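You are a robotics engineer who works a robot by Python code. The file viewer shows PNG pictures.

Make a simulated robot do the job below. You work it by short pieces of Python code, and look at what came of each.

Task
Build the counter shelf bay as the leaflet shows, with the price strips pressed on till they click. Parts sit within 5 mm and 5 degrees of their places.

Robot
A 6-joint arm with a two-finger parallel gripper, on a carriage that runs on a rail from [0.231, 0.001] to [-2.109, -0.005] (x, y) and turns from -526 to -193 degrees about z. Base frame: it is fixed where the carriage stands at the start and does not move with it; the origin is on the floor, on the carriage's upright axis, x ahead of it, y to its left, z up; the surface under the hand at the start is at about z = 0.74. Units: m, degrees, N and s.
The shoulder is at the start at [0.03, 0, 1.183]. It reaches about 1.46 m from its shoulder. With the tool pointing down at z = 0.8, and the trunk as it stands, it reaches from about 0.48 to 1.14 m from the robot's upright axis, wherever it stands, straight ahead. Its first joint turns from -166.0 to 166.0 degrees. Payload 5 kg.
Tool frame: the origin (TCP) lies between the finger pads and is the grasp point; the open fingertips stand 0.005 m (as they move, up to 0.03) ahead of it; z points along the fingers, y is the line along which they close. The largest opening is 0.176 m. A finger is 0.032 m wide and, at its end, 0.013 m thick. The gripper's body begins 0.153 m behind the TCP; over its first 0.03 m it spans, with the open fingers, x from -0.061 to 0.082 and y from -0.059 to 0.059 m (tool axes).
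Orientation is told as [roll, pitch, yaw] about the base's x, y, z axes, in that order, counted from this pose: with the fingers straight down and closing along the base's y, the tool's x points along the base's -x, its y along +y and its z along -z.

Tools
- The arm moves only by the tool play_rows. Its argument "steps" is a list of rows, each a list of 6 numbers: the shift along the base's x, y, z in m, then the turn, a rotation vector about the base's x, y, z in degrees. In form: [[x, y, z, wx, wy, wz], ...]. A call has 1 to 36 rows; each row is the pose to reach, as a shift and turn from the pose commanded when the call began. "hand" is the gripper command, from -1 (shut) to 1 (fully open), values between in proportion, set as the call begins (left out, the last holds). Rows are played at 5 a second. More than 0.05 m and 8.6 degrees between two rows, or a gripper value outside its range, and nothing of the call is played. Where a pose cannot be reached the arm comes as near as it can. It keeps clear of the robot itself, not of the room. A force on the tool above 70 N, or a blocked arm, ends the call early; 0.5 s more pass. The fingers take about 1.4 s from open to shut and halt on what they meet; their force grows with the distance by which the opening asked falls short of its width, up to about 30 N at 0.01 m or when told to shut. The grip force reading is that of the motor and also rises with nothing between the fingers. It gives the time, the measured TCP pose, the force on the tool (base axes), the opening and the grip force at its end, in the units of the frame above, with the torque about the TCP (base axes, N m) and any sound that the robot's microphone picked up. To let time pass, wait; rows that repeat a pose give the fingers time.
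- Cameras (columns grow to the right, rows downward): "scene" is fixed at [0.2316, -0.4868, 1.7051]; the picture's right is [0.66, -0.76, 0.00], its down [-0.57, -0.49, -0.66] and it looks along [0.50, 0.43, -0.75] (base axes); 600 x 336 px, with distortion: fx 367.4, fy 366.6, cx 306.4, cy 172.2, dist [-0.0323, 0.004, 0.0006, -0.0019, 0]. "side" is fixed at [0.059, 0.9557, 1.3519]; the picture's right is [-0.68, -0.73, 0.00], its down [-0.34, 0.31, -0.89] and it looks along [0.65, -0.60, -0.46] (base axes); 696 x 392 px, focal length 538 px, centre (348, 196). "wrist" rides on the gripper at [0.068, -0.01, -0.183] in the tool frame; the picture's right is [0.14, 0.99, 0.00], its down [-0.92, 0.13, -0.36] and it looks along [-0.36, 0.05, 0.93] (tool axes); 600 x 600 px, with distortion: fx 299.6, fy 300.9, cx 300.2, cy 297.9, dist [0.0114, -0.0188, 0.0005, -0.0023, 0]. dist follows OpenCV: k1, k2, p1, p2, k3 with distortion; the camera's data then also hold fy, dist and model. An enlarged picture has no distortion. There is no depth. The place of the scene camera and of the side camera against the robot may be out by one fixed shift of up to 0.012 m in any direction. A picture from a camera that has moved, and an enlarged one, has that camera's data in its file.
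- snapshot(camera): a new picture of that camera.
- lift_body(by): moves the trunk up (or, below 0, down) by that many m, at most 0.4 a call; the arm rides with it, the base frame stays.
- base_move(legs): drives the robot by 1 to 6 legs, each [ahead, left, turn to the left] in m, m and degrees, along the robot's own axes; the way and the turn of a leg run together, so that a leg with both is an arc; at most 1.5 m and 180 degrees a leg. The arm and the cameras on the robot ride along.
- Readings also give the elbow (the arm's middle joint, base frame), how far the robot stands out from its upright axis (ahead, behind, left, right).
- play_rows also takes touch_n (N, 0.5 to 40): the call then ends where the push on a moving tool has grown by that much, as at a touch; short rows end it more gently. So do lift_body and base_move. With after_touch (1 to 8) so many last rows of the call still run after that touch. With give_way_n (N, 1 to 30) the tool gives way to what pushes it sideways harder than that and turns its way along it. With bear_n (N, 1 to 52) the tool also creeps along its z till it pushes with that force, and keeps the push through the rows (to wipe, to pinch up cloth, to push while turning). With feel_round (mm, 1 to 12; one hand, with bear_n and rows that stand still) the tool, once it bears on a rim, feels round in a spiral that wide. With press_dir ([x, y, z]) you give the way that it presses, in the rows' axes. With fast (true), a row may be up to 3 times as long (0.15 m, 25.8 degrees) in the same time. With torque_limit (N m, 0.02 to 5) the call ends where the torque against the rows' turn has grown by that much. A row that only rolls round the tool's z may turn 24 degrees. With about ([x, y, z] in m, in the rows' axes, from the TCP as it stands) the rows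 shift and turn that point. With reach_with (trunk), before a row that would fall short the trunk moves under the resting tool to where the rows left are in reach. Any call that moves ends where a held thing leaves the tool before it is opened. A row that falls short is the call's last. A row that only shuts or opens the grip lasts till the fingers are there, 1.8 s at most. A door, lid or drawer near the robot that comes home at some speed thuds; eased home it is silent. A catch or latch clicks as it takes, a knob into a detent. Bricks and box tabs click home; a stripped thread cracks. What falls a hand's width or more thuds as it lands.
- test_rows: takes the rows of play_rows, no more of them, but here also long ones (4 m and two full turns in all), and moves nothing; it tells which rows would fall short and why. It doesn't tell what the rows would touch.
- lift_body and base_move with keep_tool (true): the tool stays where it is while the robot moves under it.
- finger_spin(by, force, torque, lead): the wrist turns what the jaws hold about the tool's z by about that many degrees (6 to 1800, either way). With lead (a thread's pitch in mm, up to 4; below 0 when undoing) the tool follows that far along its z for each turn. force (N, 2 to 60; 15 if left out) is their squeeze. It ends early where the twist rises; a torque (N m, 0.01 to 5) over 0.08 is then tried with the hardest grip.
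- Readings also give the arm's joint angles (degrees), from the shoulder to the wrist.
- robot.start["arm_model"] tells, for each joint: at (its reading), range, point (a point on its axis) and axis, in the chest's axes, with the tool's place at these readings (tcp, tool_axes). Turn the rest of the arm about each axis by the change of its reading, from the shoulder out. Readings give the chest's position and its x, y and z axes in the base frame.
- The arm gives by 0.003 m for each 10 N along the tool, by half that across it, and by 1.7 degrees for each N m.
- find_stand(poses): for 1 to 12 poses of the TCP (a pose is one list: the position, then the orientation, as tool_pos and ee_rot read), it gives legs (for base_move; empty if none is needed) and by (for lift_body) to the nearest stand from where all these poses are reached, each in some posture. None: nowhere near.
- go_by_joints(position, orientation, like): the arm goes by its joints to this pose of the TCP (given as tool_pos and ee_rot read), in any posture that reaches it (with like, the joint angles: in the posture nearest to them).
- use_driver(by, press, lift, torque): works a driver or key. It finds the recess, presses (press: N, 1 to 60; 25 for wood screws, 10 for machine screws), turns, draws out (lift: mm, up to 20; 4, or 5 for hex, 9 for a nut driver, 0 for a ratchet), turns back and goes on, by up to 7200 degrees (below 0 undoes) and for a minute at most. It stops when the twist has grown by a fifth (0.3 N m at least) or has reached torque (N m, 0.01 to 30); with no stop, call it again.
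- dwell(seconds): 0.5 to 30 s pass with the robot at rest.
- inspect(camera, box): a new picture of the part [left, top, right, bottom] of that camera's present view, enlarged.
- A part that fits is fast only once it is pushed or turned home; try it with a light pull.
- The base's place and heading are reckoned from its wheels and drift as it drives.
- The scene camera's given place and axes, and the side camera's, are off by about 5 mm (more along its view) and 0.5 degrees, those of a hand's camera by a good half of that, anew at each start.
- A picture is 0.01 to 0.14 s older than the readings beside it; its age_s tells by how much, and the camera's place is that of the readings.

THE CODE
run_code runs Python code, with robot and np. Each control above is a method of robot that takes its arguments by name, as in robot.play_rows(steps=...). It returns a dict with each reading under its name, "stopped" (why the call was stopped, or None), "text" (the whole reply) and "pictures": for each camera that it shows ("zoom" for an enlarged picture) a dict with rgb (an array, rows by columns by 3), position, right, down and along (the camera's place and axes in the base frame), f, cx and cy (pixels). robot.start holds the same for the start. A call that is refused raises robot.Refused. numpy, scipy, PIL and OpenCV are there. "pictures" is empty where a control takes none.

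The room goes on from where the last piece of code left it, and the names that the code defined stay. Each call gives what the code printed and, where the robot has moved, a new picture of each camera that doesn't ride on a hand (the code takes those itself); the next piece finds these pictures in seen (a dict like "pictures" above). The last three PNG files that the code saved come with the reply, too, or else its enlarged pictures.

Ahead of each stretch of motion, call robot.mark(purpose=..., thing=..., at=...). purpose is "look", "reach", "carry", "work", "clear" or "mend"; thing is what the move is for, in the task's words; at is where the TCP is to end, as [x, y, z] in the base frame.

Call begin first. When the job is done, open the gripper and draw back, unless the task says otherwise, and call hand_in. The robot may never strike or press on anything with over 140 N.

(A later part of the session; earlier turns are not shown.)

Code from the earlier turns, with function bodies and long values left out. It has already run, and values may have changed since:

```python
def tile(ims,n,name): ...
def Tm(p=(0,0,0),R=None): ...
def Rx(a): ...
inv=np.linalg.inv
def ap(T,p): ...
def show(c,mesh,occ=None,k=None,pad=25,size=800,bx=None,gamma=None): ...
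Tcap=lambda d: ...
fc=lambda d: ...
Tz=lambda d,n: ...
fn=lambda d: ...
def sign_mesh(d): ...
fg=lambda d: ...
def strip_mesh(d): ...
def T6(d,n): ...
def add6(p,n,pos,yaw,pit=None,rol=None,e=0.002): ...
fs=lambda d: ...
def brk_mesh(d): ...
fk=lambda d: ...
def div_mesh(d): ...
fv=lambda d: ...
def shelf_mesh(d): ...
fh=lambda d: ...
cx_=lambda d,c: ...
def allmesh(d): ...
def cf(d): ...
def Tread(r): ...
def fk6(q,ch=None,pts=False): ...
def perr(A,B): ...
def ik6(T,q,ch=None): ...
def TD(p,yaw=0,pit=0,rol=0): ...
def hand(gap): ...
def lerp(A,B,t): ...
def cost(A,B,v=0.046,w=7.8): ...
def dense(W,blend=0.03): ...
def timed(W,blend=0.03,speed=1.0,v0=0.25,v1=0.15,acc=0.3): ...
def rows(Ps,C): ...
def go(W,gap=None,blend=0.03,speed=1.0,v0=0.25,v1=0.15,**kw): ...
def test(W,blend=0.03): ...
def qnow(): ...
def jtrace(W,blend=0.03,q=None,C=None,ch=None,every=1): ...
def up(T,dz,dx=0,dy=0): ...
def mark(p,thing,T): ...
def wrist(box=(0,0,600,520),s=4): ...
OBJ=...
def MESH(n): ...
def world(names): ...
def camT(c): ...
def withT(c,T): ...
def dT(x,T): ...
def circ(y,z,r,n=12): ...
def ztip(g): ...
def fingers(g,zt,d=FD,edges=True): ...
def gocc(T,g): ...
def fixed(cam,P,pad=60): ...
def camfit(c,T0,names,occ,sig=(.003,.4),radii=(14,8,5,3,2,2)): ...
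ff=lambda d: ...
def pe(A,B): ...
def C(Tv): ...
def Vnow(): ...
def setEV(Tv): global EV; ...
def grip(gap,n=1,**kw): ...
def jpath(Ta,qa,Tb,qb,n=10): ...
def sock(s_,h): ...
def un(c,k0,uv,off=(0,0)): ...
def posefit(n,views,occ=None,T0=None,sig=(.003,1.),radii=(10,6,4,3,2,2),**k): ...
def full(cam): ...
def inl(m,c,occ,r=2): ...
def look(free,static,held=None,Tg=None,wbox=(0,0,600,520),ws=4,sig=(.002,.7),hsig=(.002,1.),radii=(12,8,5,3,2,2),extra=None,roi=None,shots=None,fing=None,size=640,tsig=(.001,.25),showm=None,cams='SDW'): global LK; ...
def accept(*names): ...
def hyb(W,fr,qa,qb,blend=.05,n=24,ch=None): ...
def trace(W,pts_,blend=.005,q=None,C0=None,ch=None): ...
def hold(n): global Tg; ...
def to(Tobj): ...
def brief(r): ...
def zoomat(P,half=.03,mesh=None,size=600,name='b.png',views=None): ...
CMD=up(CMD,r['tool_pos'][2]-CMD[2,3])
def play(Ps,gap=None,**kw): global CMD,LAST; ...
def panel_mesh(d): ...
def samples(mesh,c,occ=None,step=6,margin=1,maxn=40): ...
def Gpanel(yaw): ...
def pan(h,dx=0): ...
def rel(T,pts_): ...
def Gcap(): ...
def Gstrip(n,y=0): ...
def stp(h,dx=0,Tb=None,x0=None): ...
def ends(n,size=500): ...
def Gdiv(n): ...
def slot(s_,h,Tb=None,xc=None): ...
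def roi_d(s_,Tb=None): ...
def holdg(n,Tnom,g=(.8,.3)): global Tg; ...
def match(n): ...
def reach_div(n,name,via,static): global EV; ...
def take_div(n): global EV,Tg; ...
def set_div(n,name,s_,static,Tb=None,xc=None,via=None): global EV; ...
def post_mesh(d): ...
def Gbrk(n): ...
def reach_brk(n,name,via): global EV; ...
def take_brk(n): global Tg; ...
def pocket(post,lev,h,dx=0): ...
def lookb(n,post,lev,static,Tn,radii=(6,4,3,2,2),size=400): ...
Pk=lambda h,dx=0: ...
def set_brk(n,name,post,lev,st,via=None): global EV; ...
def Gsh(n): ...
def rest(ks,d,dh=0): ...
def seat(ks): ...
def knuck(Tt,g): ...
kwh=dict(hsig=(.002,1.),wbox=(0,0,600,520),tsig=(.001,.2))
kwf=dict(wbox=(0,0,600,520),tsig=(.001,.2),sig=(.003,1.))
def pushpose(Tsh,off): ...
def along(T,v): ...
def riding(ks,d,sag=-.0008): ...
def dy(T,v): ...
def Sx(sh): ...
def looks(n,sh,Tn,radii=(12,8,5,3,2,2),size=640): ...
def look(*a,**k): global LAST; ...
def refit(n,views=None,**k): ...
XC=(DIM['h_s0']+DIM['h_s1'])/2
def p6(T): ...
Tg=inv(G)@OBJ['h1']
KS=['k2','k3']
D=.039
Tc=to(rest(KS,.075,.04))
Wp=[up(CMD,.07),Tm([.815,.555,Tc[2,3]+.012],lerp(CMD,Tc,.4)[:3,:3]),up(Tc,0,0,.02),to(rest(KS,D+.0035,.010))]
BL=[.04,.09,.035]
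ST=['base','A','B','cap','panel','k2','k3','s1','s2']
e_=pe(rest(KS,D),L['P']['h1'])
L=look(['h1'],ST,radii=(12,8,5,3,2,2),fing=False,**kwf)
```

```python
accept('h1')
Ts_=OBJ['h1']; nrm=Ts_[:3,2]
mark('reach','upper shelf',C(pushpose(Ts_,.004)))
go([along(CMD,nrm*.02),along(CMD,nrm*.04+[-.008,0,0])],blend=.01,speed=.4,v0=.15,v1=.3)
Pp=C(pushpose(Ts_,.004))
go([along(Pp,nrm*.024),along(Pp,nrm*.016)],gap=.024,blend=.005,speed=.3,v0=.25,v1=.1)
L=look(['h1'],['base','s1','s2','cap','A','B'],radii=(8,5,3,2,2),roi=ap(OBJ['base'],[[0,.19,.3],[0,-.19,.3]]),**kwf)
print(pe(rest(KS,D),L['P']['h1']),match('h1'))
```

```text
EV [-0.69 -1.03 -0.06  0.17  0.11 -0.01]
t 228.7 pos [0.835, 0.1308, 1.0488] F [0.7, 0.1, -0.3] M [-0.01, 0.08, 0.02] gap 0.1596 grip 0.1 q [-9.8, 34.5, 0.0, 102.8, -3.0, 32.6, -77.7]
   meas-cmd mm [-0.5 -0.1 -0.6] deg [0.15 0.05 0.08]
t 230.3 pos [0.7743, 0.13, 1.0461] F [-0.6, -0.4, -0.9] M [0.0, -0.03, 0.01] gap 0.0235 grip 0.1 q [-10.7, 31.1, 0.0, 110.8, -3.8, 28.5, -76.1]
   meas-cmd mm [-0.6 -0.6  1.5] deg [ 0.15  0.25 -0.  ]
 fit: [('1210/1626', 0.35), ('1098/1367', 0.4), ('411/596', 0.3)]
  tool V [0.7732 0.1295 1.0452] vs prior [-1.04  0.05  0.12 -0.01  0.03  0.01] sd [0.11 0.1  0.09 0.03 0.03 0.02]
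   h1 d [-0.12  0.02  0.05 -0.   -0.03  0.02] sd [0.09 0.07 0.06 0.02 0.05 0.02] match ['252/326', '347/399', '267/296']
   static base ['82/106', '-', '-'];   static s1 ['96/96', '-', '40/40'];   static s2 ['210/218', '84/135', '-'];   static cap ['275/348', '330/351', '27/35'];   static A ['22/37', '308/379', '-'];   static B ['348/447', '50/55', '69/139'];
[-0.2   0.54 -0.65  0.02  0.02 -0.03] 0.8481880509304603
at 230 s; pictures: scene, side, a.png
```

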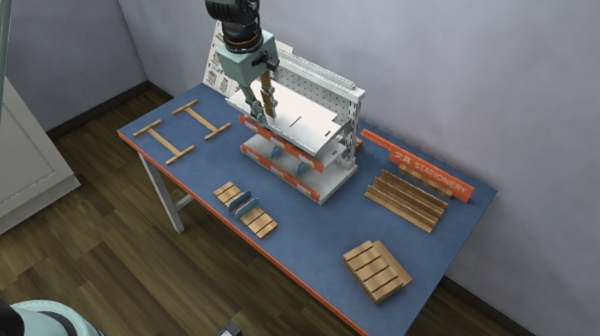

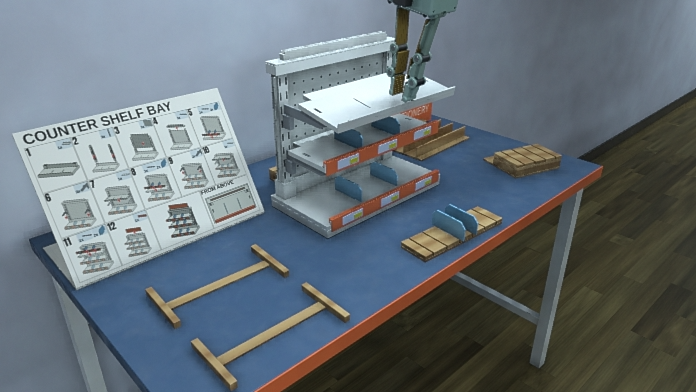

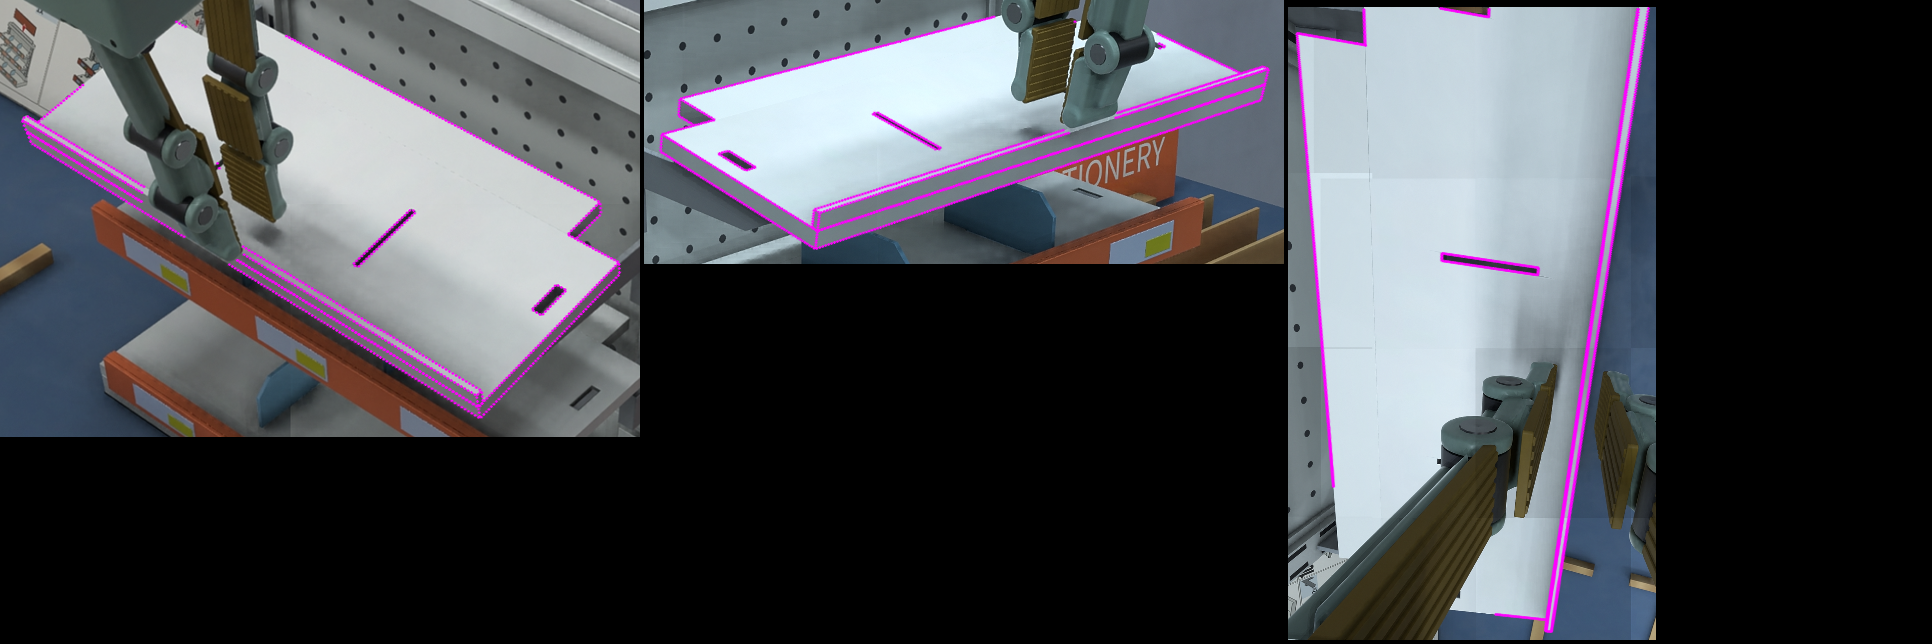

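```python
accept('h1')
Ts_=OBJ['h1']
go([C(pushpose(Ts_,.003))],speed=.2,v0=.08,v1=.08)
mark('work','upper shelf',C(pushpose(riding(KS,0),0)))
r=go([C(pushpose(Ts_,0)),C(pushpose(rest(KS,.0225,-.0006),0))],blend=.002,speed=.1,v0=.06,v1=.05,touch_n=7)
OBJ['h1']=rest(KS,.0225,-.0006)
L=look(['h1'],['base','s1','cap','A','B'],radii=(12,8,5,3,2,2),roi=ap(OBJ['base'],[[0,.19,.3],[0,-.19,.3]]),**kwf)
print(pe(rest(KS,.0225),L['P']['h1']),match('h1'))
```

```text
EV [-1.77 -1.09  0.52  0.16  0.18  0.  ]
t 231.3 pos [0.7796, 0.1297, 1.0286] F [-0.1, -0.3, 0.1] M [-0.01, -0.02, 0.03] gap 0.0235 grip 0.0 q [-10.6, 32.5, 0.0, 110.6, -3.8, 27.4, -76.1]
   meas-cmd mm [-0.  -1.   0.1] deg [ 0.04  0.44 -0.02]
t 232.6 pos [0.798, 0.129, 1.0321] F [-1.8, 0.2, 0.5] M [-0.01, 0.06, 0.02] gap 0.0239 grip 0.9 q [-10.3, 33.4, 0.0, 108.2, -3.8, 28.6, -76.5]
   meas-cmd mm [-1.3 -1.1  0.2] deg [ 0.26  0.16 -0.05]
 fit: [('947/1295', 0.26), ('957/1151', 0.31), ('447/608', 0.36)]
  tool V [0.7981 0.1293 1.0315] vs prior [ 0.54  0.53 -0.86 -0.06 -0.01 -0.  ] sd [0.1  0.09 0.07 0.03 0.03 0.03]
   h1 d [ 0.39 -0.2   0.14  0.02  0.13 -0.  ] sd [0.09 0.07 0.06 0.02 0.04 0.03] match ['252/320', '339/399', '263/272']
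   static base ['61/85', '-', '5/6'];   static s1 ['79/79', '-', '140/162'];   static cap ['255/316', '304/320', '28/37'];   static A ['-', '294/363', '-'];   static B ['345/447', '21/21', '15/45'];
[ 0.39 -0.2  -0.46  0.02  0.13 -0.  ] 0.8617558022199798
at 233 s; pictures: scene, side, a.png
```

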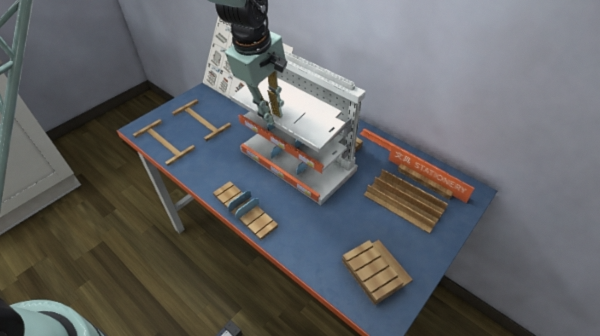

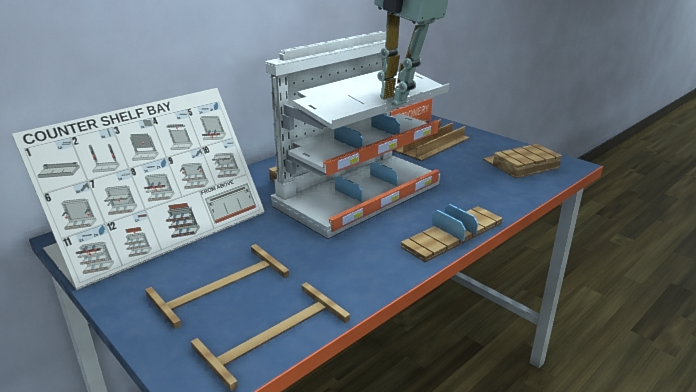

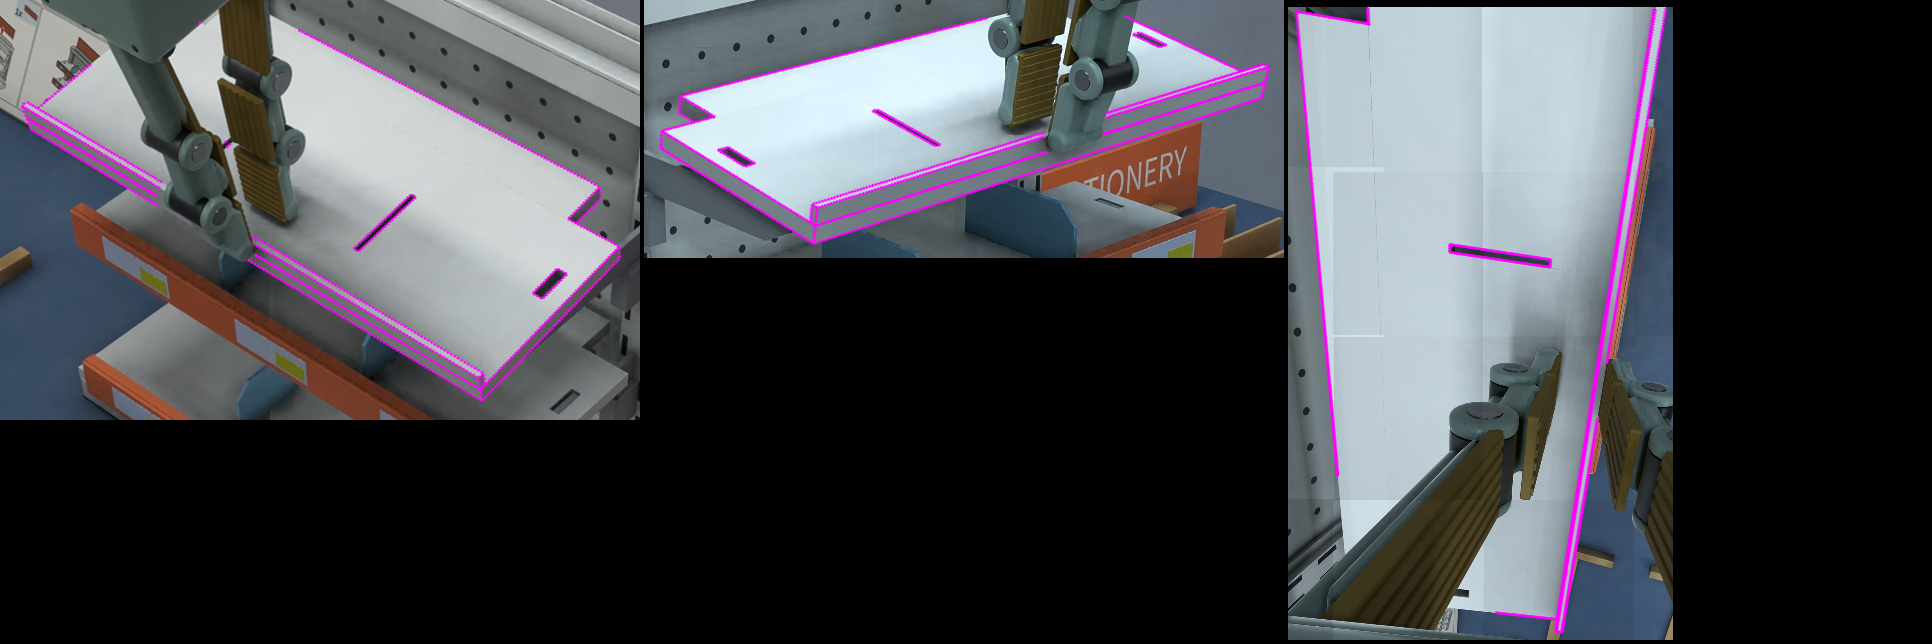

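```python
accept('h1')
r=go([C(dy(pushpose(riding(KS,.010),0),.0002)),C(pushpose(riding(KS,-.0003),0))],blend=.002,speed=.1,v0=.06,v1=.03,touch_n=7)
OBJ['h1']=seat(KS)
L=look(['h1'],['base','s1','cap'],radii=(12,8,5,3,2,2),roi=ap(OBJ['base'],[[0,.19,.3],[0,-.19,.3]]),**kwf)
print(pe(seat(KS),L['P']['h1']),match('h1'))
```

```text
EV [-1.14 -0.81 -0.43  0.13  0.16 -0.01]
t 234.3 pos [0.8235, 0.1291, 1.0377] F [-0.8, -2.0, 0.4] M [0.05, -0.05, 0.03] gap 0.0239 grip 0.5 q [-9.8, 35.4, 0.0, 102.5, -2.2, 35.1, -78.5]
   meas-cmd mm [ 0.6 -0.7  1. ] deg [ 0.03  0.32 -0.06]
 fit: [('378/762', 0.51), ('373/726', 0.39), ('385/588', 0.42)]
  tool V [0.8225 0.1291 1.0361] vs prior [ 0.3   0.29 -0.64  0.06 -0.14  0.02] sd [0.16 0.14 0.09 0.04 0.04 0.04]
   h1 d [-0.13 -0.09 -0.38 -0.03 -0.5   0.3 ] sd [0.14 0.13 0.1  0.03 0.09 0.04] match ['109/316', '87/386', '270/343']
   static base ['37/50', '-', '5/7'];   static s1 ['61/61', '-', '59/88'];   static cap ['224/287', '281/292', '42/64'];
[-0.13 -0.09 -0.38 -0.03 -0.5   0.3 ] 0.44593301435406696
at 234 s; pictures: scene, side, a.png
```

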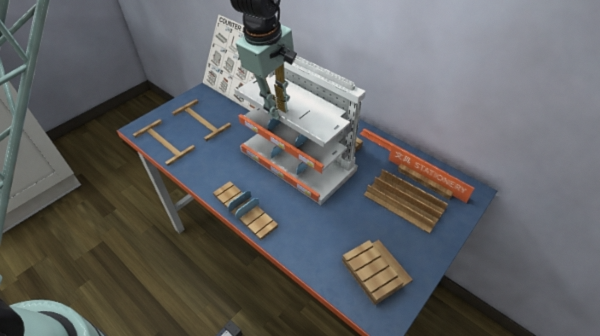

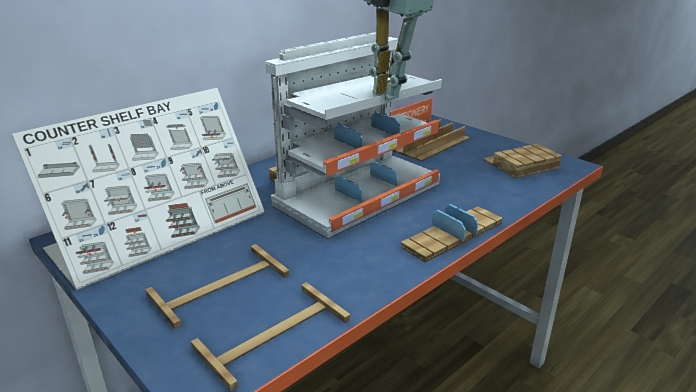

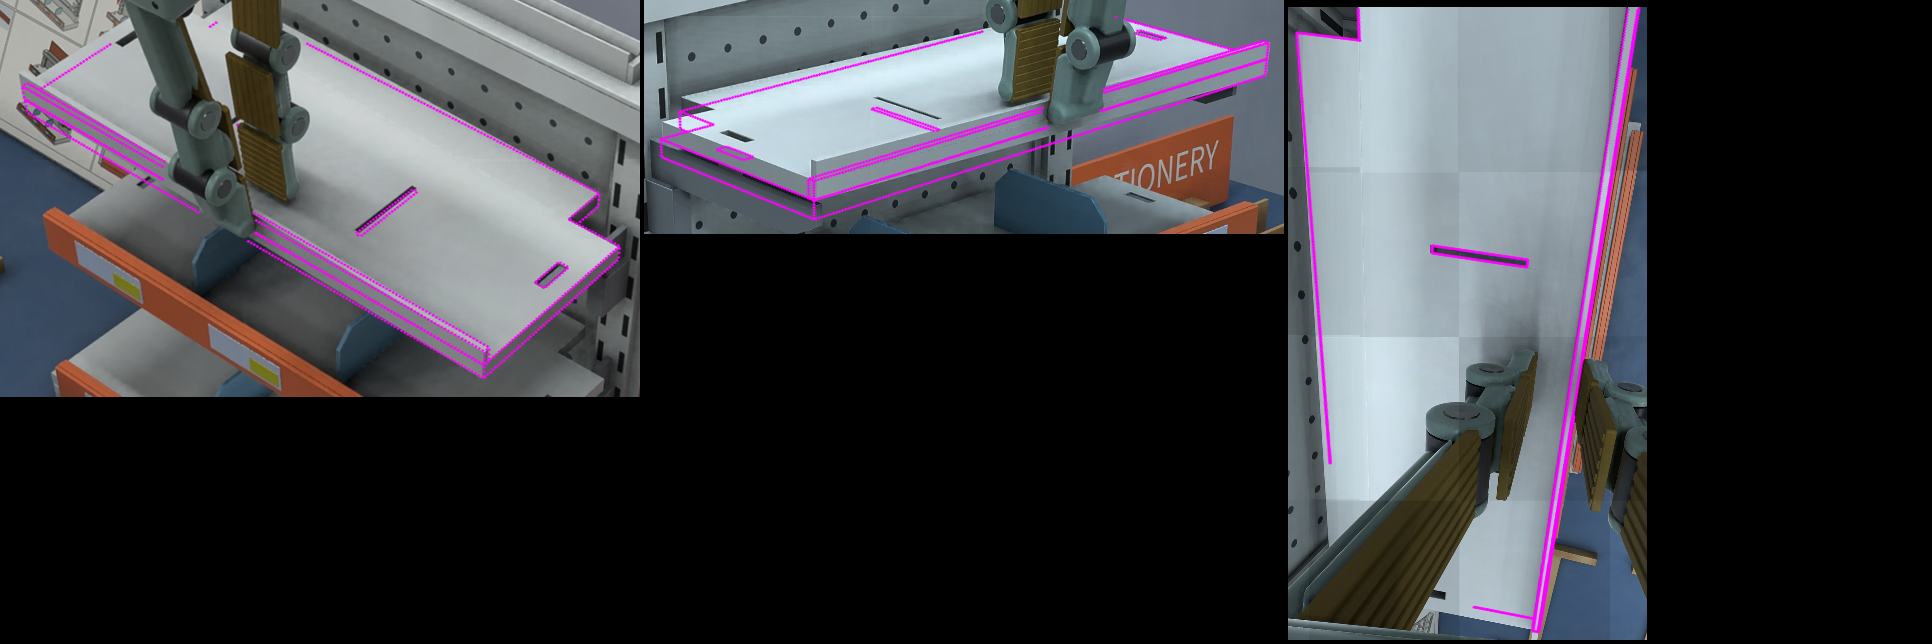

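```python
shots=LK['shots']
OBJ['h1']=seat(KS)@Tm([0,0,.0045],Rx(1.55))
L=look(['h1'],['base','s1','cap'],radii=(12,8,5,3,2,2),shots=shots,**kwf)
print(pe(seat(KS),L['P']['h1']),match('h1'))
T1=L['P']['h1']
print('holes in bracket frames', ap(inv(OBJ['k2'])@T1,[[0,.165,-.01]])*1000, ap(inv(OBJ['k3'])@T1,[[0,-.165,-.01]])*1000)
ims=[]
for cam,P in (('side',ap(OBJ['k2'],[-.07,0,.01])),('scene',ap(OBJ['k2'],[-.07,0,.01])),('scene',ap(OBJ['k3'],[-.07,0,.01]))):
    c=fixed(cam,P+np.array([[.08,.03,.02],[-.08,-.03,-.03]]),10)
    ims.append(show(c,world(['k2']) if P[1]>.1 else world(['k3']),size=640))
tile(ims,3,'b.png')
```

```text
fit: [('531/762', 0.25), ('590/720', 0.36), ('388/589', 0.43)]
  tool V [0.8217 0.1289 1.0364] vs prior [-0.51  0.13 -0.36  0.11 -0.3   0.04] sd [0.11 0.11 0.07 0.03 0.03 0.03]
   h1 d [-1.02 -0.28 -0.06  0.02 -0.36  0.36] sd [0.09 0.1  0.06 0.02 0.05 0.03] match ['249/315', '310/377', '287/345']
   static base ['37/50', '-', '3/7'];   static s1 ['61/61', '-', '30/59'];   static cap ['224/287', '283/294', '41/62'];
[-1.09 -0.28  4.44  1.57 -0.36  0.39] 0.8158148505303761
holes in bracket frames [[-71.962   -0.4813   8.8762]] [[-69.9692   0.44     0.032 ]]
at 234 s; pictures: a.png, b.png
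```

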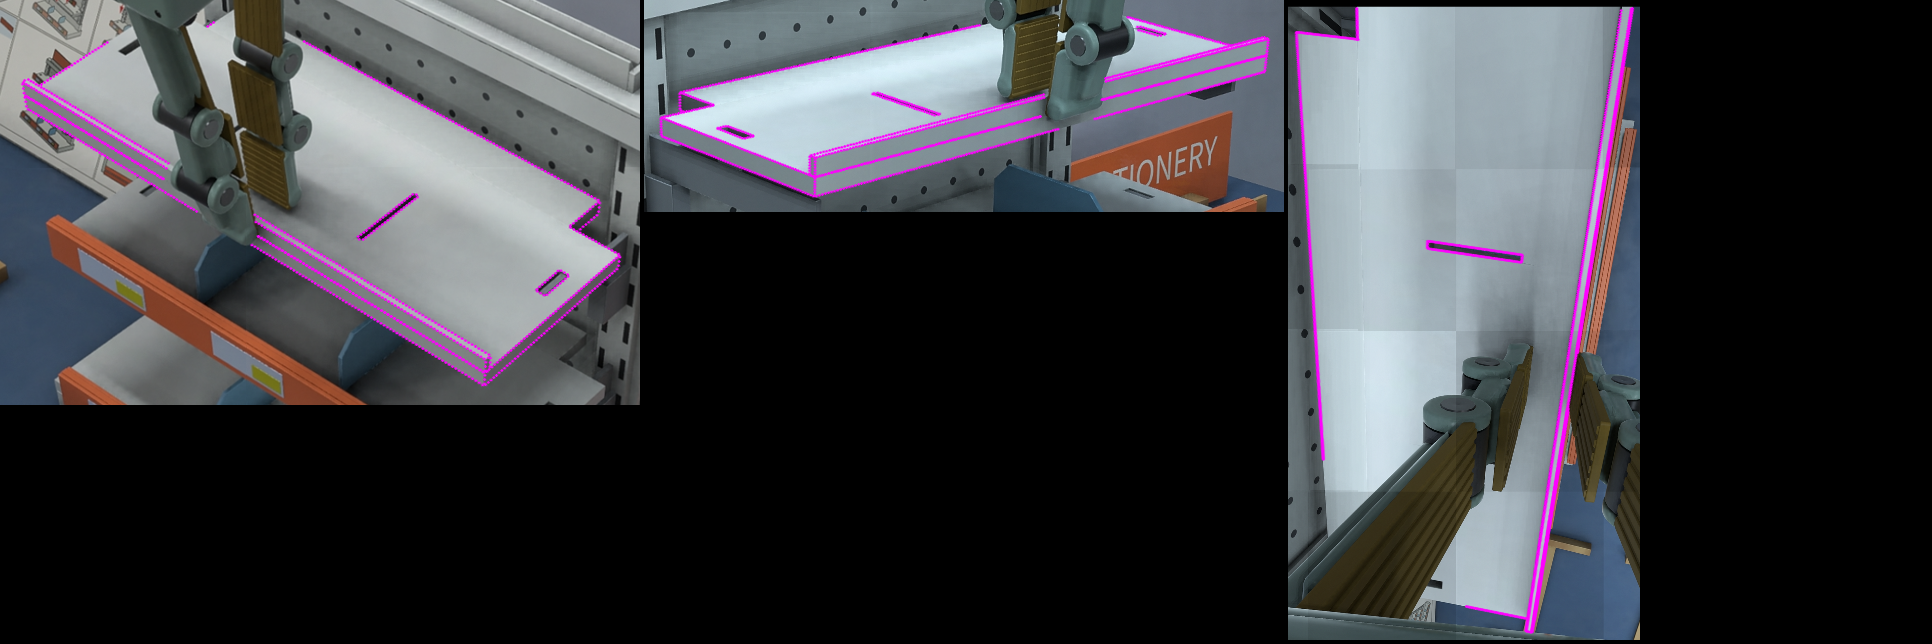

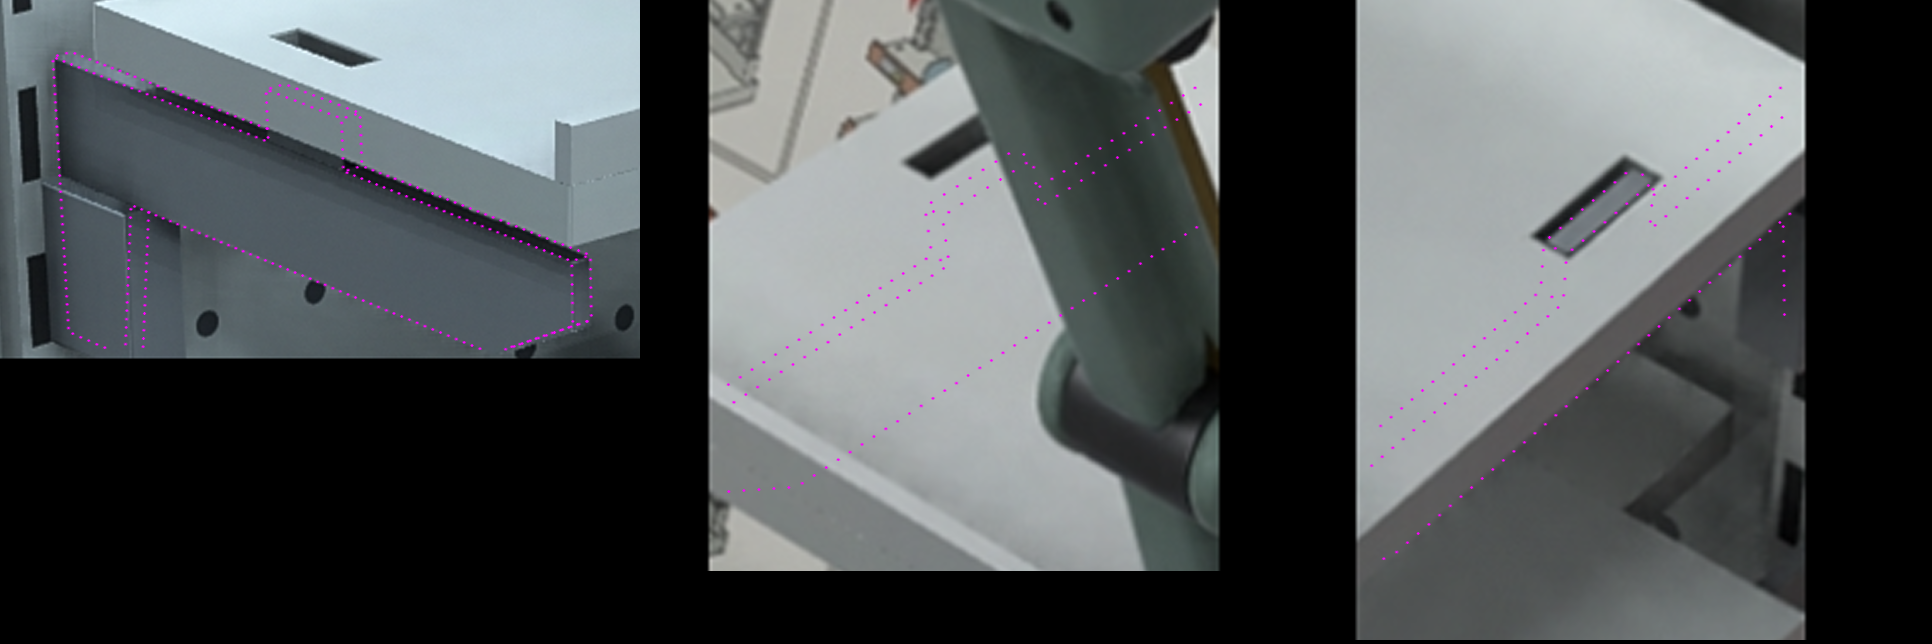

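```python
accept('h1')
mark('work','upper shelf',up(CMD,0,.0016))
r=play([up(CMD,0,.0006),up(CMD,-.0005,.0012),up(CMD,-.001,.0017)],touch_n=7)
OBJ['h1']=seat(KS)
L=look(['h1'],['base','s1','cap'],radii=(12,8,5,3,2,2),roi=ap(OBJ['base'],[[0,.19,.3],[0,-.19,.3]]),**kwf)
print(pe(seat(KS),L['P']['h1']),match('h1'))
```

```text
EV [-1.18 -0.9  -0.37  0.21 -0.1   0.02]
t 235.2 pos [0.8234, 0.1297, 1.0352] F [-0.7, 0.2, -0.5] M [-0.01, 0.02, -0.01] gap 0.0239 grip 0.0 q [-9.8, 35.5, 0.0, 102.4, -2.4, 34.9, -78.3]
   meas-cmd mm [-1.2 -0.1 -0.5] deg [-0.07  0.22 -0.06]
 fit: [('530/762', 0.26), ('617/724', 0.38), ('409/584', 0.45)]
  tool V [0.8232 0.1292 1.0353] vs prior [-0.11  0.28 -0.02 -0.02 -0.23  0.03] sd [0.11 0.11 0.07 0.03 0.03 0.04]
   h1 d [ 0.56 -0.17 -0.08  0.02 -0.37 -0.16] sd [0.09 0.1  0.06 0.02 0.05 0.04] match ['253/316', '341/385', '305/343']
   static base ['37/50', '-', '3/7'];   static s1 ['61/61', '-', '56/84'];   static cap ['224/287', '277/291', '43/64'];
[ 0.56 -0.17 -0.08  0.02 -0.37 -0.16] 0.8611111111111112
at 235 s; pictures: scene, side, a.png
```

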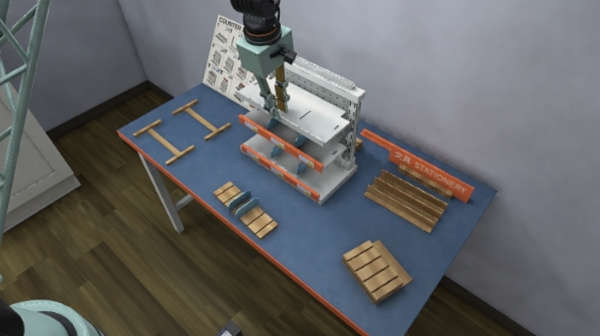

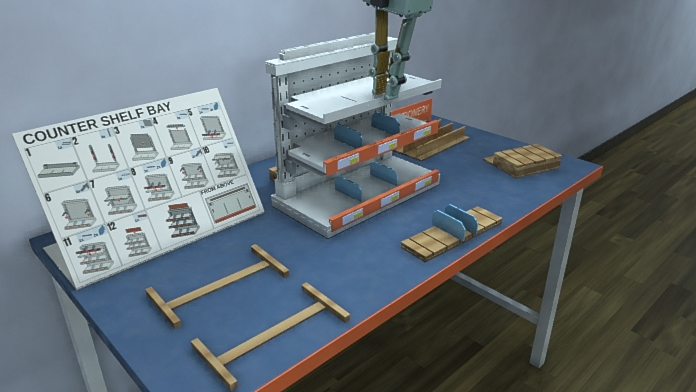

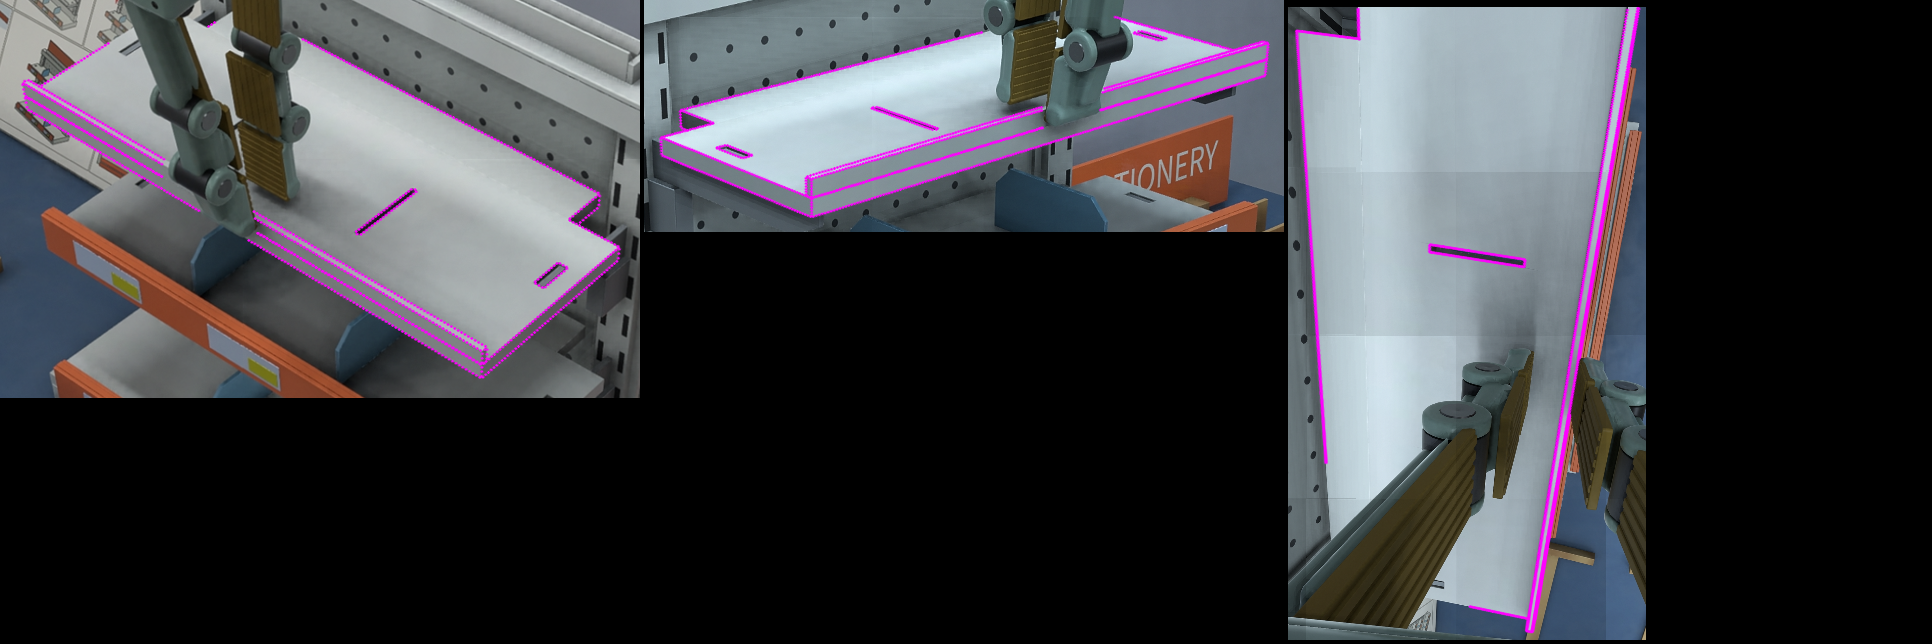

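```python
accept('h1')
mark('clear','upper shelf',up(CMD,.04))
reach_div('v3','fifth divider',[up(CMD,.035,-.003),Tm([.72,.105,CMD[2,3]+.025])],['base','s1'])
refit('h1'); print(pe(seat(KS),OBJ['h1']))
```

```text
EV [-1.35 -0.63 -0.44  0.1  -0.23  0.02]
t 239.2 pos [0.6264, 0.094, 0.8422] F [0.5, -0.4, 0.4] M [-0.03, 0.0, 0.0] gap 0.0221 grip 0.1 q [-8.8, 42.8, 0.0, 126.7, 1.4, 10.5, 12.1]
   meas-cmd mm [-1.2  0.1  0.2] deg [-0.01  0.    0.04]
 fit: [('126/133', 0.36), ('203/252', 0.42), ('254/383', 0.35)]
  tool V [0.627  0.0925 0.8422] vs prior [ 0.31 -0.13  0.11  0.05  0.08 -0.03] sd [0.12 0.12 0.22 0.11 0.05 0.05]
   v3 d [-0.05 -0.23 -0.07 -0.2   0.11 -0.01] sd [0.17 0.16 0.18 0.23 0.35 0.11] match ['35/36', '61/69', '118/127']
   static base ['7/7', '16/16', '17/30'];   static s1 ['25/25', '31/33', '56/68'];   static v2 ['28/29', '79/86', '66/72'];
match 0.9224137931034483
 fit: [('270/314', 0.18), ('442/507', 0.19)]
   h1 moved [-0.35  0.07  0.03  0.01  0.12  0.  ] sd [0.12 0.09 0.05 0.02 0.04 0.05]
[ 0.22 -0.1  -0.05  0.03 -0.25 -0.16]
at 239 s; pictures: scene, side, a.png
```

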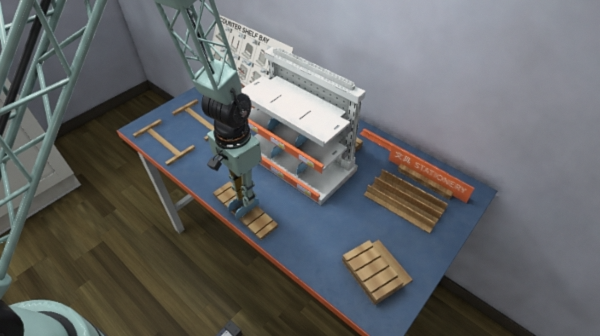

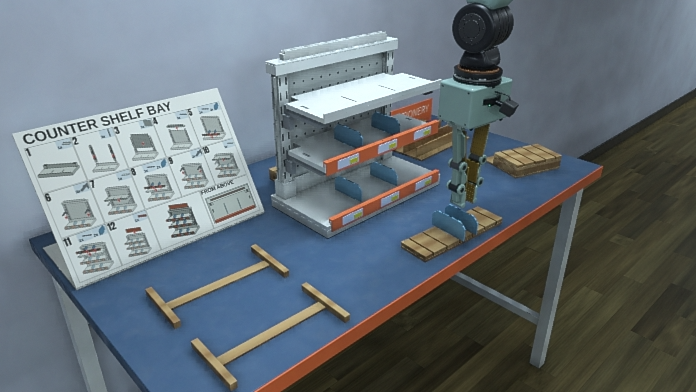

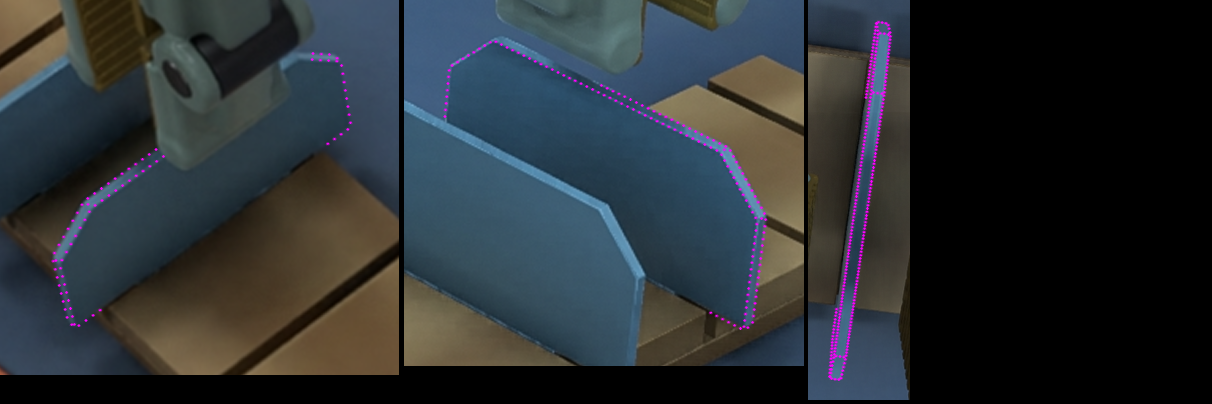

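```python
take_div('v3')
zt_=OBJ['h1'][2,3]+.06-OBJ['v3'][2,3]
set_div('v3','fifth divider',-1,['h1','s2','s1'],Tb=OBJ['h1'],xc=XC,via=[up(CMD,.05),up(CMD,zt_,.115)])
```

```text
EV [-0.6  -1.4   0.18  0.05  0.08  0.05]
t 240.2 pos [0.6267, 0.0941, 0.8033] F [-0.1, 1.2, 0.1] M [-0.01, 0.0, 0.0] gap 0.0221 grip 0.0 q [-8.7, 46.6, 0.0, 126.4, 2.0, 7.0, 11.4]
   meas-cmd mm [-0.9  0.3  1.6] deg [ 0.34 -0.04  0.01]
t 240.9 pos [0.6266, 0.0941, 0.8036] F [0.1, 0.2, 1.0] M [-0.02, 0.01, -0.01] gap 0.0026 grip 23.6 q [-8.7, 46.5, 0.0, 126.5, 2.1, 6.9, 11.3]
   | mean force: [0.04, 0.16, 0.01]
   meas-cmd mm [-1.   0.3  1.9] deg [ 0.34 -0.04  0.01]
t 244.6 pos [0.8739, 0.0702, 1.0669] F [0.3, -0.4, -0.2] M [0.02, -0.03, 0.02] gap 0.0026 grip 23.7 q [-4.8, 39.1, 0.0, 89.5, -0.3, 50.2, 5.5]
   meas-cmd mm [-1.1 -0.3  0.7] deg [-0.08 -0.07 -0.29]
 fit: [('354/424', 0.3), ('242/313', 0.27), ('361/436', 0.23)]
  tool V [0.8744 0.0686 1.0671] vs prior [ 0.22 -0.48  0.31 -0.13 -0.07 -0.18] sd [0.05 0.11 0.08 0.05 0.02 0.02]
   v3 d [-0.62  0.06 -0.52  0.08  0.24 -0.01] sd [0.14 0.08 0.2  0.11 0.3  0.08] match ['50/52', '58/79', '86/96']
   static h1 ['209/272', '194/234', '185/233'];   static s2 ['99/99', '-', '30/33'];   static s1 ['1/1', '-', '72/74'];
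err [-0.49 -0.44 -0.14 -0.08  0.13 -0.3 ] 0.8546255506607929
EV [-0.67 -1.86  0.88 -0.12 -0.06 -0.19]
t 245.2 pos [0.8758, 0.0691, 1.0601] F [0.6, 0.9, -0.2] M [0.0, 0.03, 0.02] gap 0.0026 grip 23.8 q [-4.8, 39.5, 0.0, 89.7, -0.2, 49.7, 4.9]
   meas-cmd mm [ 0.3 -1.7 -0. ] deg [-0.1  -0.04  0.12]
 fit: [('335/414', 0.3), ('240/305', 0.27), ('348/412', 0.26)]
  tool V [0.8749 0.0686 1.0602] vs prior [-0.21 -0.18 -0.52 -0.04  0.11  0.31] sd [0.04 0.11 0.08 0.06 0.02 0.02]
   v3 d [-0.15 -0.07  0.    0.01  0.13 -0.16] sd [0.15 0.08 0.2  0.13 0.3  0.09] match ['44/52', '60/79', '84/96']
   static h1 ['197/262', '185/226', '161/207'];   static s2 ['99/99', '-', '31/33'];   static s1 ['1/1', '-', '74/75'];
err [-0.22 -0.47 -0.79 -0.02  0.25  0.25] 0.8281938325991189
EV [-0.64 -2.24  0.08 -0.15  0.06  0.21]
t 246.8 pos [0.875, 0.0692, 1.0508] F [-0.3, 0.0, 0.8] M [0.0, 0.05, 0.0] gap 0.0026 grip 23.8 q [-4.8, 40.0, 0.0, 89.9, -0.2, 48.9, 4.9]
   | stopped in row 4: the force on the tool changed by as much as was asked; the commanded pose now lies on the row's line, as far along as the tool got
   meas-cmd mm [-0.8 -2.  -0. ] deg [-0.11  0.04  0.19]
 fit: [('321/397', 0.22), ('231/277', 0.45), ('294/372', 0.26)]
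  tool V [0.8755 0.0691 1.051 ] vs prior [ 0.48  0.31  0.15 -0.02  0.05  0.06] sd [0.04 0.11 0.11 0.05 0.02 0.02]
   v3 d [-0.03 -0.02 -0.03  0.11  0.17  0.17] sd [0.15 0.1  0.24 0.15 0.34 0.09] match ['37/39', '44/54', '67/86']
   static h1 ['189/258', '188/223', '134/180'];   static s2 ['99/99', '-', '30/32'];   static s1 ['1/1', '-', '73/74'];
final [ 0.31  0.13 -0.21  0.1   0.21  0.23] 0.8268156424581006
at 247 s; pictures: scene, side, a.png
```

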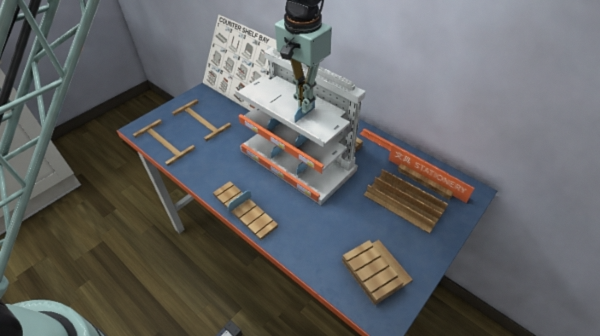

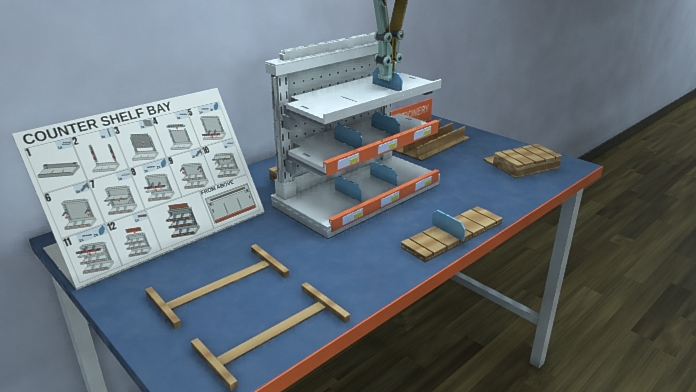

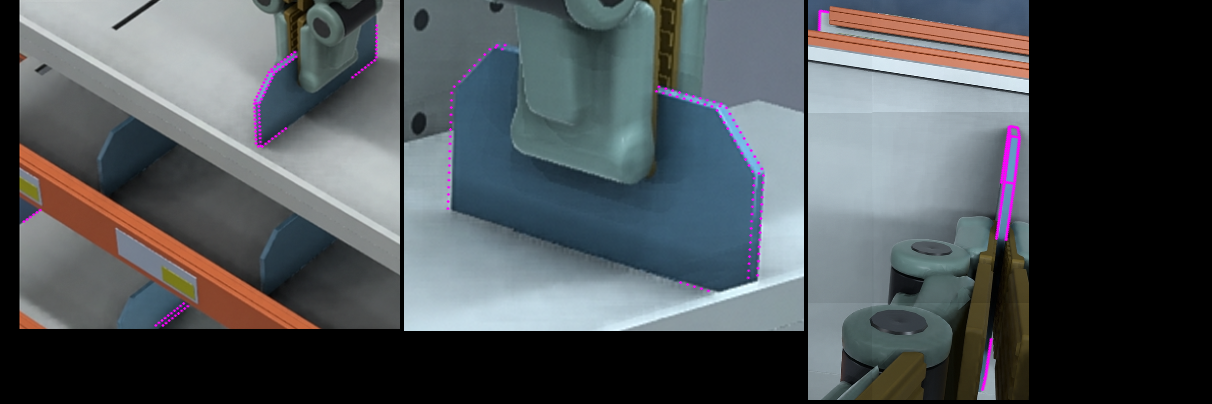

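```python
mark('clear','fifth divider',up(CMD,.04))
grip(.02)
reach_div('v2','sixth divider',[up(CMD,.04,-.01),Tm([.72,.11,CMD[2,3]+.015])],['base','s1'])
refit('v3'); print(pe(slot(-1,0,OBJ['h1'],XC),OBJ['v3']))
```

```text
t 247.5 pos [0.875, 0.0692, 1.0507] F [0.7, -0.6, -0.3] M [0.0, 0.02, 0.02] gap 0.02 grip 0.0 q [-4.8, 40.0, 0.0, 90.0, -0.2, 48.9, 4.9]
   | mean force: [0.14, 0.0, 0.34]
   meas-cmd mm [-0.8 -2.  -0.1] deg [-0.11  0.04  0.19]
t 250.6 pos [0.6303, 0.1324, 0.8427] F [0.4, 0.1, 0.3] M [0.02, -0.01, -0.02] gap 0.022 grip 0.2 q [-12.5, 43.1, 0.0, 125.2, -0.9, 11.9, 18.3]
   meas-cmd mm [-0.6 -1.5  0.7] deg [0.09 0.09 0.01]
 fit: [('115/123', 0.23), ('165/209', 0.36), ('237/346', 0.3)]
  tool V [0.6305 0.1311 0.8427] vs prior [ 0.36 -0.99  0.5   0.    0.06 -0.09] sd [0.15 0.15 0.25 0.11 0.05 0.05]
   v2 d [-0.02 -0.05 -0.05  0.21  0.07  0.02] sd [0.18 0.21 0.18 0.22 0.34 0.11] match ['35/38', '70/78', '114/127']
   static base ['9/9', '19/19', '20/39'];   static s1 ['38/38', '64/64', '86/95'];
match 0.9012345679012346
 fit: [('81/86', 0.17), ('85/106', 0.22)]
   v3 moved [ 0.07 -0.21  0.06 -0.09 -0.2   0.04] sd [0.18 0.28 0.1  0.47 0.26 0.23]
[ 0.39 -0.09 -0.16  0.01  0.01  0.26]
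at 251 s; pictures: scene, side, a.png
```

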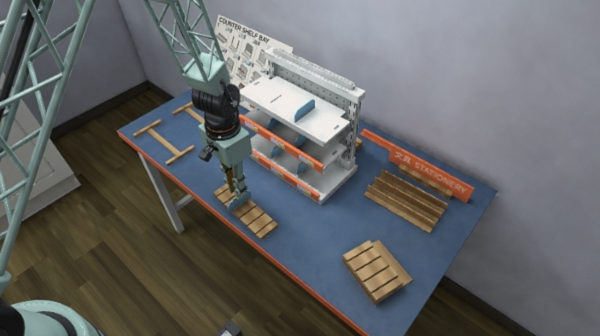

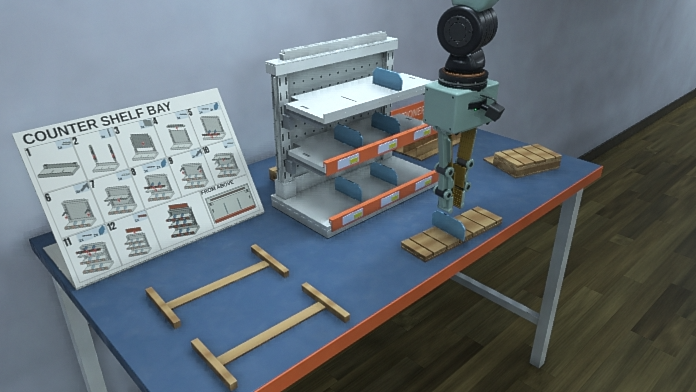

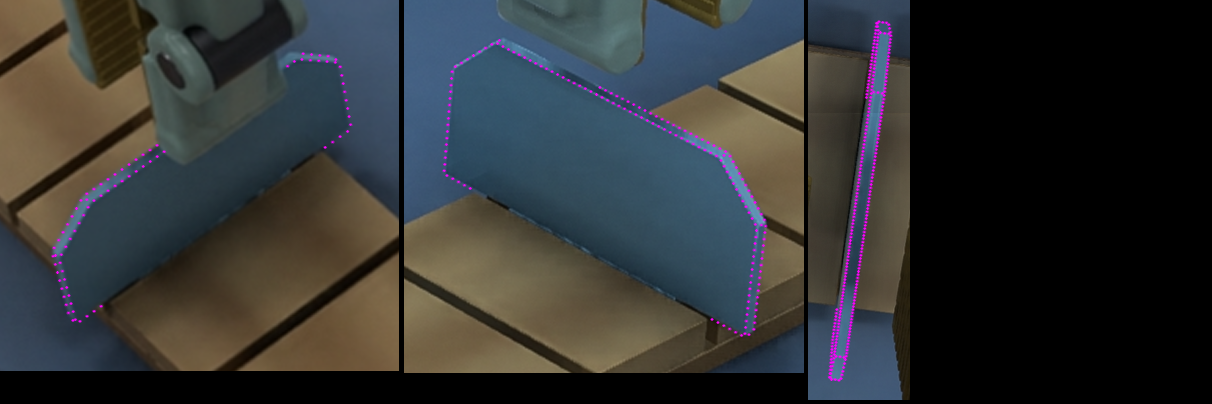

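```python
take_div('v2')
zt_=OBJ['h1'][2,3]+.06-OBJ['v2'][2,3]
set_div('v2','sixth divider',1,['h1','s2','s1'],Tb=OBJ['h1'],xc=XC,via=[up(CMD,.05),up(CMD,zt_,.11,.025)])
```

```text
EV [-0.37 -2.72  0.7   0.03  0.09 -0.02]
t 251.5 pos [0.6313, 0.1329, 0.801] F [-0.8, -0.3, -0.5] M [-0.01, 0.01, 0.0] gap 0.022 grip 0.0 q [-12.6, 47.0, 0.0, 124.9, -1.2, 8.3, 18.6]
   meas-cmd mm [ 0.7 -2.  -0.3] deg [-0.09  0.21 -0.13]
t 252.3 pos [0.6311, 0.1328, 0.8012] F [-0.1, 0.3, 0.3] M [-0.01, -0.02, -0.01] gap 0.0028 grip 23.6 q [-12.6, 47.0, 0.0, 125.0, -1.2, 8.2, 18.6]
   | mean force: [0.14, 0.17, 0.3]
   meas-cmd mm [ 0.5 -2.1 -0.1] deg [-0.09  0.11 -0.13]
t 256.0 pos [0.8738, 0.1902, 1.0671] F [-0.1, 0.4, -0.2] M [0.01, 0.0, 0.02] gap 0.0028 grip 24.2 q [-12.8, 40.5, 0.0, 86.6, -0.5, 51.7, 13.6]
   meas-cmd mm [-1.5 -0.3  0.9] deg [ 0.02 -0.07 -0.19]
 fit: [('283/364', 0.35), ('257/355', 0.3), ('335/397', 0.21)]
  tool V [0.8745 0.1889 1.0669] vs prior [ 0.22 -0.17  0.05 -0.11 -0.15 -0.14] sd [0.05 0.11 0.25 0.07 0.02 0.02]
   v2 d [-0.37  0.02  0.93 -0.02  0.47 -0.01] sd [0.16 0.07 0.29 0.1  0.3  0.08] match ['47/51', '64/81', '92/95']
   static h1 ['165/236', '201/273', '142/192'];   static s2 ['77/77', '0/1', '33/34'];   static s1 ['-', '-', '72/76'];
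err [-0.28 -0.13  1.09 -0.13  0.28 -0.24] 0.8942731277533039
EV [-0.77 -1.55  0.66 -0.06 -0.14 -0.13]
t 256.7 pos [0.8737, 0.1898, 1.0594] F [0.1, -0.1, -1.2] M [-0.01, 0.03, 0.01] gap 0.0028 grip 23.8 q [-12.8, 40.9, 0.0, 86.8, -0.5, 51.1, 13.6]
   meas-cmd mm [-1.8 -0.8  0.4] deg [-0.02  0.01 -0.26]
 fit: [('266/354', 0.37), ('259/346', 0.26), ('310/388', 0.25)]
  tool V [0.8745 0.1887 1.0589] vs prior [ 0.15 -0.33 -0.64 -0.1   0.12 -0.03] sd [0.05 0.12 0.25 0.07 0.02 0.02]
   v2 d [-0.03  0.03 -0.35 -0.    0.35 -0.12] sd [0.16 0.07 0.3  0.12 0.29 0.08] match ['36/51', '69/81', '86/95']
   static h1 ['157/226', '197/264', '133/183'];   static s2 ['77/77', '0/1', '34/34'];   static s1 ['-', '-', '73/76'];
err [-0.39 -0.37 -1.06 -0.09  0.52 -0.19] 0.8414096916299559
EV [-1.   -1.88 -0.05 -0.15  0.03 -0.2 ]
t 257.7 pos [0.8757, 0.1903, 1.049] F [-0.7, 0.1, 3.9] M [0.0, 0.23, -0.01] gap 0.0028 grip 24.3 q [-12.7, 41.3, 0.0, 87.4, -0.1, 49.9, 12.7]
   meas-cmd mm [-0.3 -0.5  1.8] deg [ 0.16 -0.04  0.19]
 fit: [('256/339', 0.42), ('127/314', 0.95), ('300/371', 0.26)]
  tool V [0.8753 0.1892 1.0493] vs prior [ 0.18  0.11  1.6   0.15 -0.02  0.31] sd [0.04 0.1  0.22 0.07 0.02 0.02]
   v2 d [-0.46  0.03  0.24  0.15  0.27 -0.08] sd [0.2  0.09 0.32 0.14 0.43 0.09] match ['31/35', '43/52', '67/87']
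   static h1 ['150/226', '99/261', '131/176'];   static s2 ['77/77', '0/1', '31/33'];   static s1 ['-', '-', '72/75'];
final [-0.04  0.5  -0.61  0.39  0.23  0.34] 0.8103448275862069
at 258 s; pictures: scene, side, a.png
```

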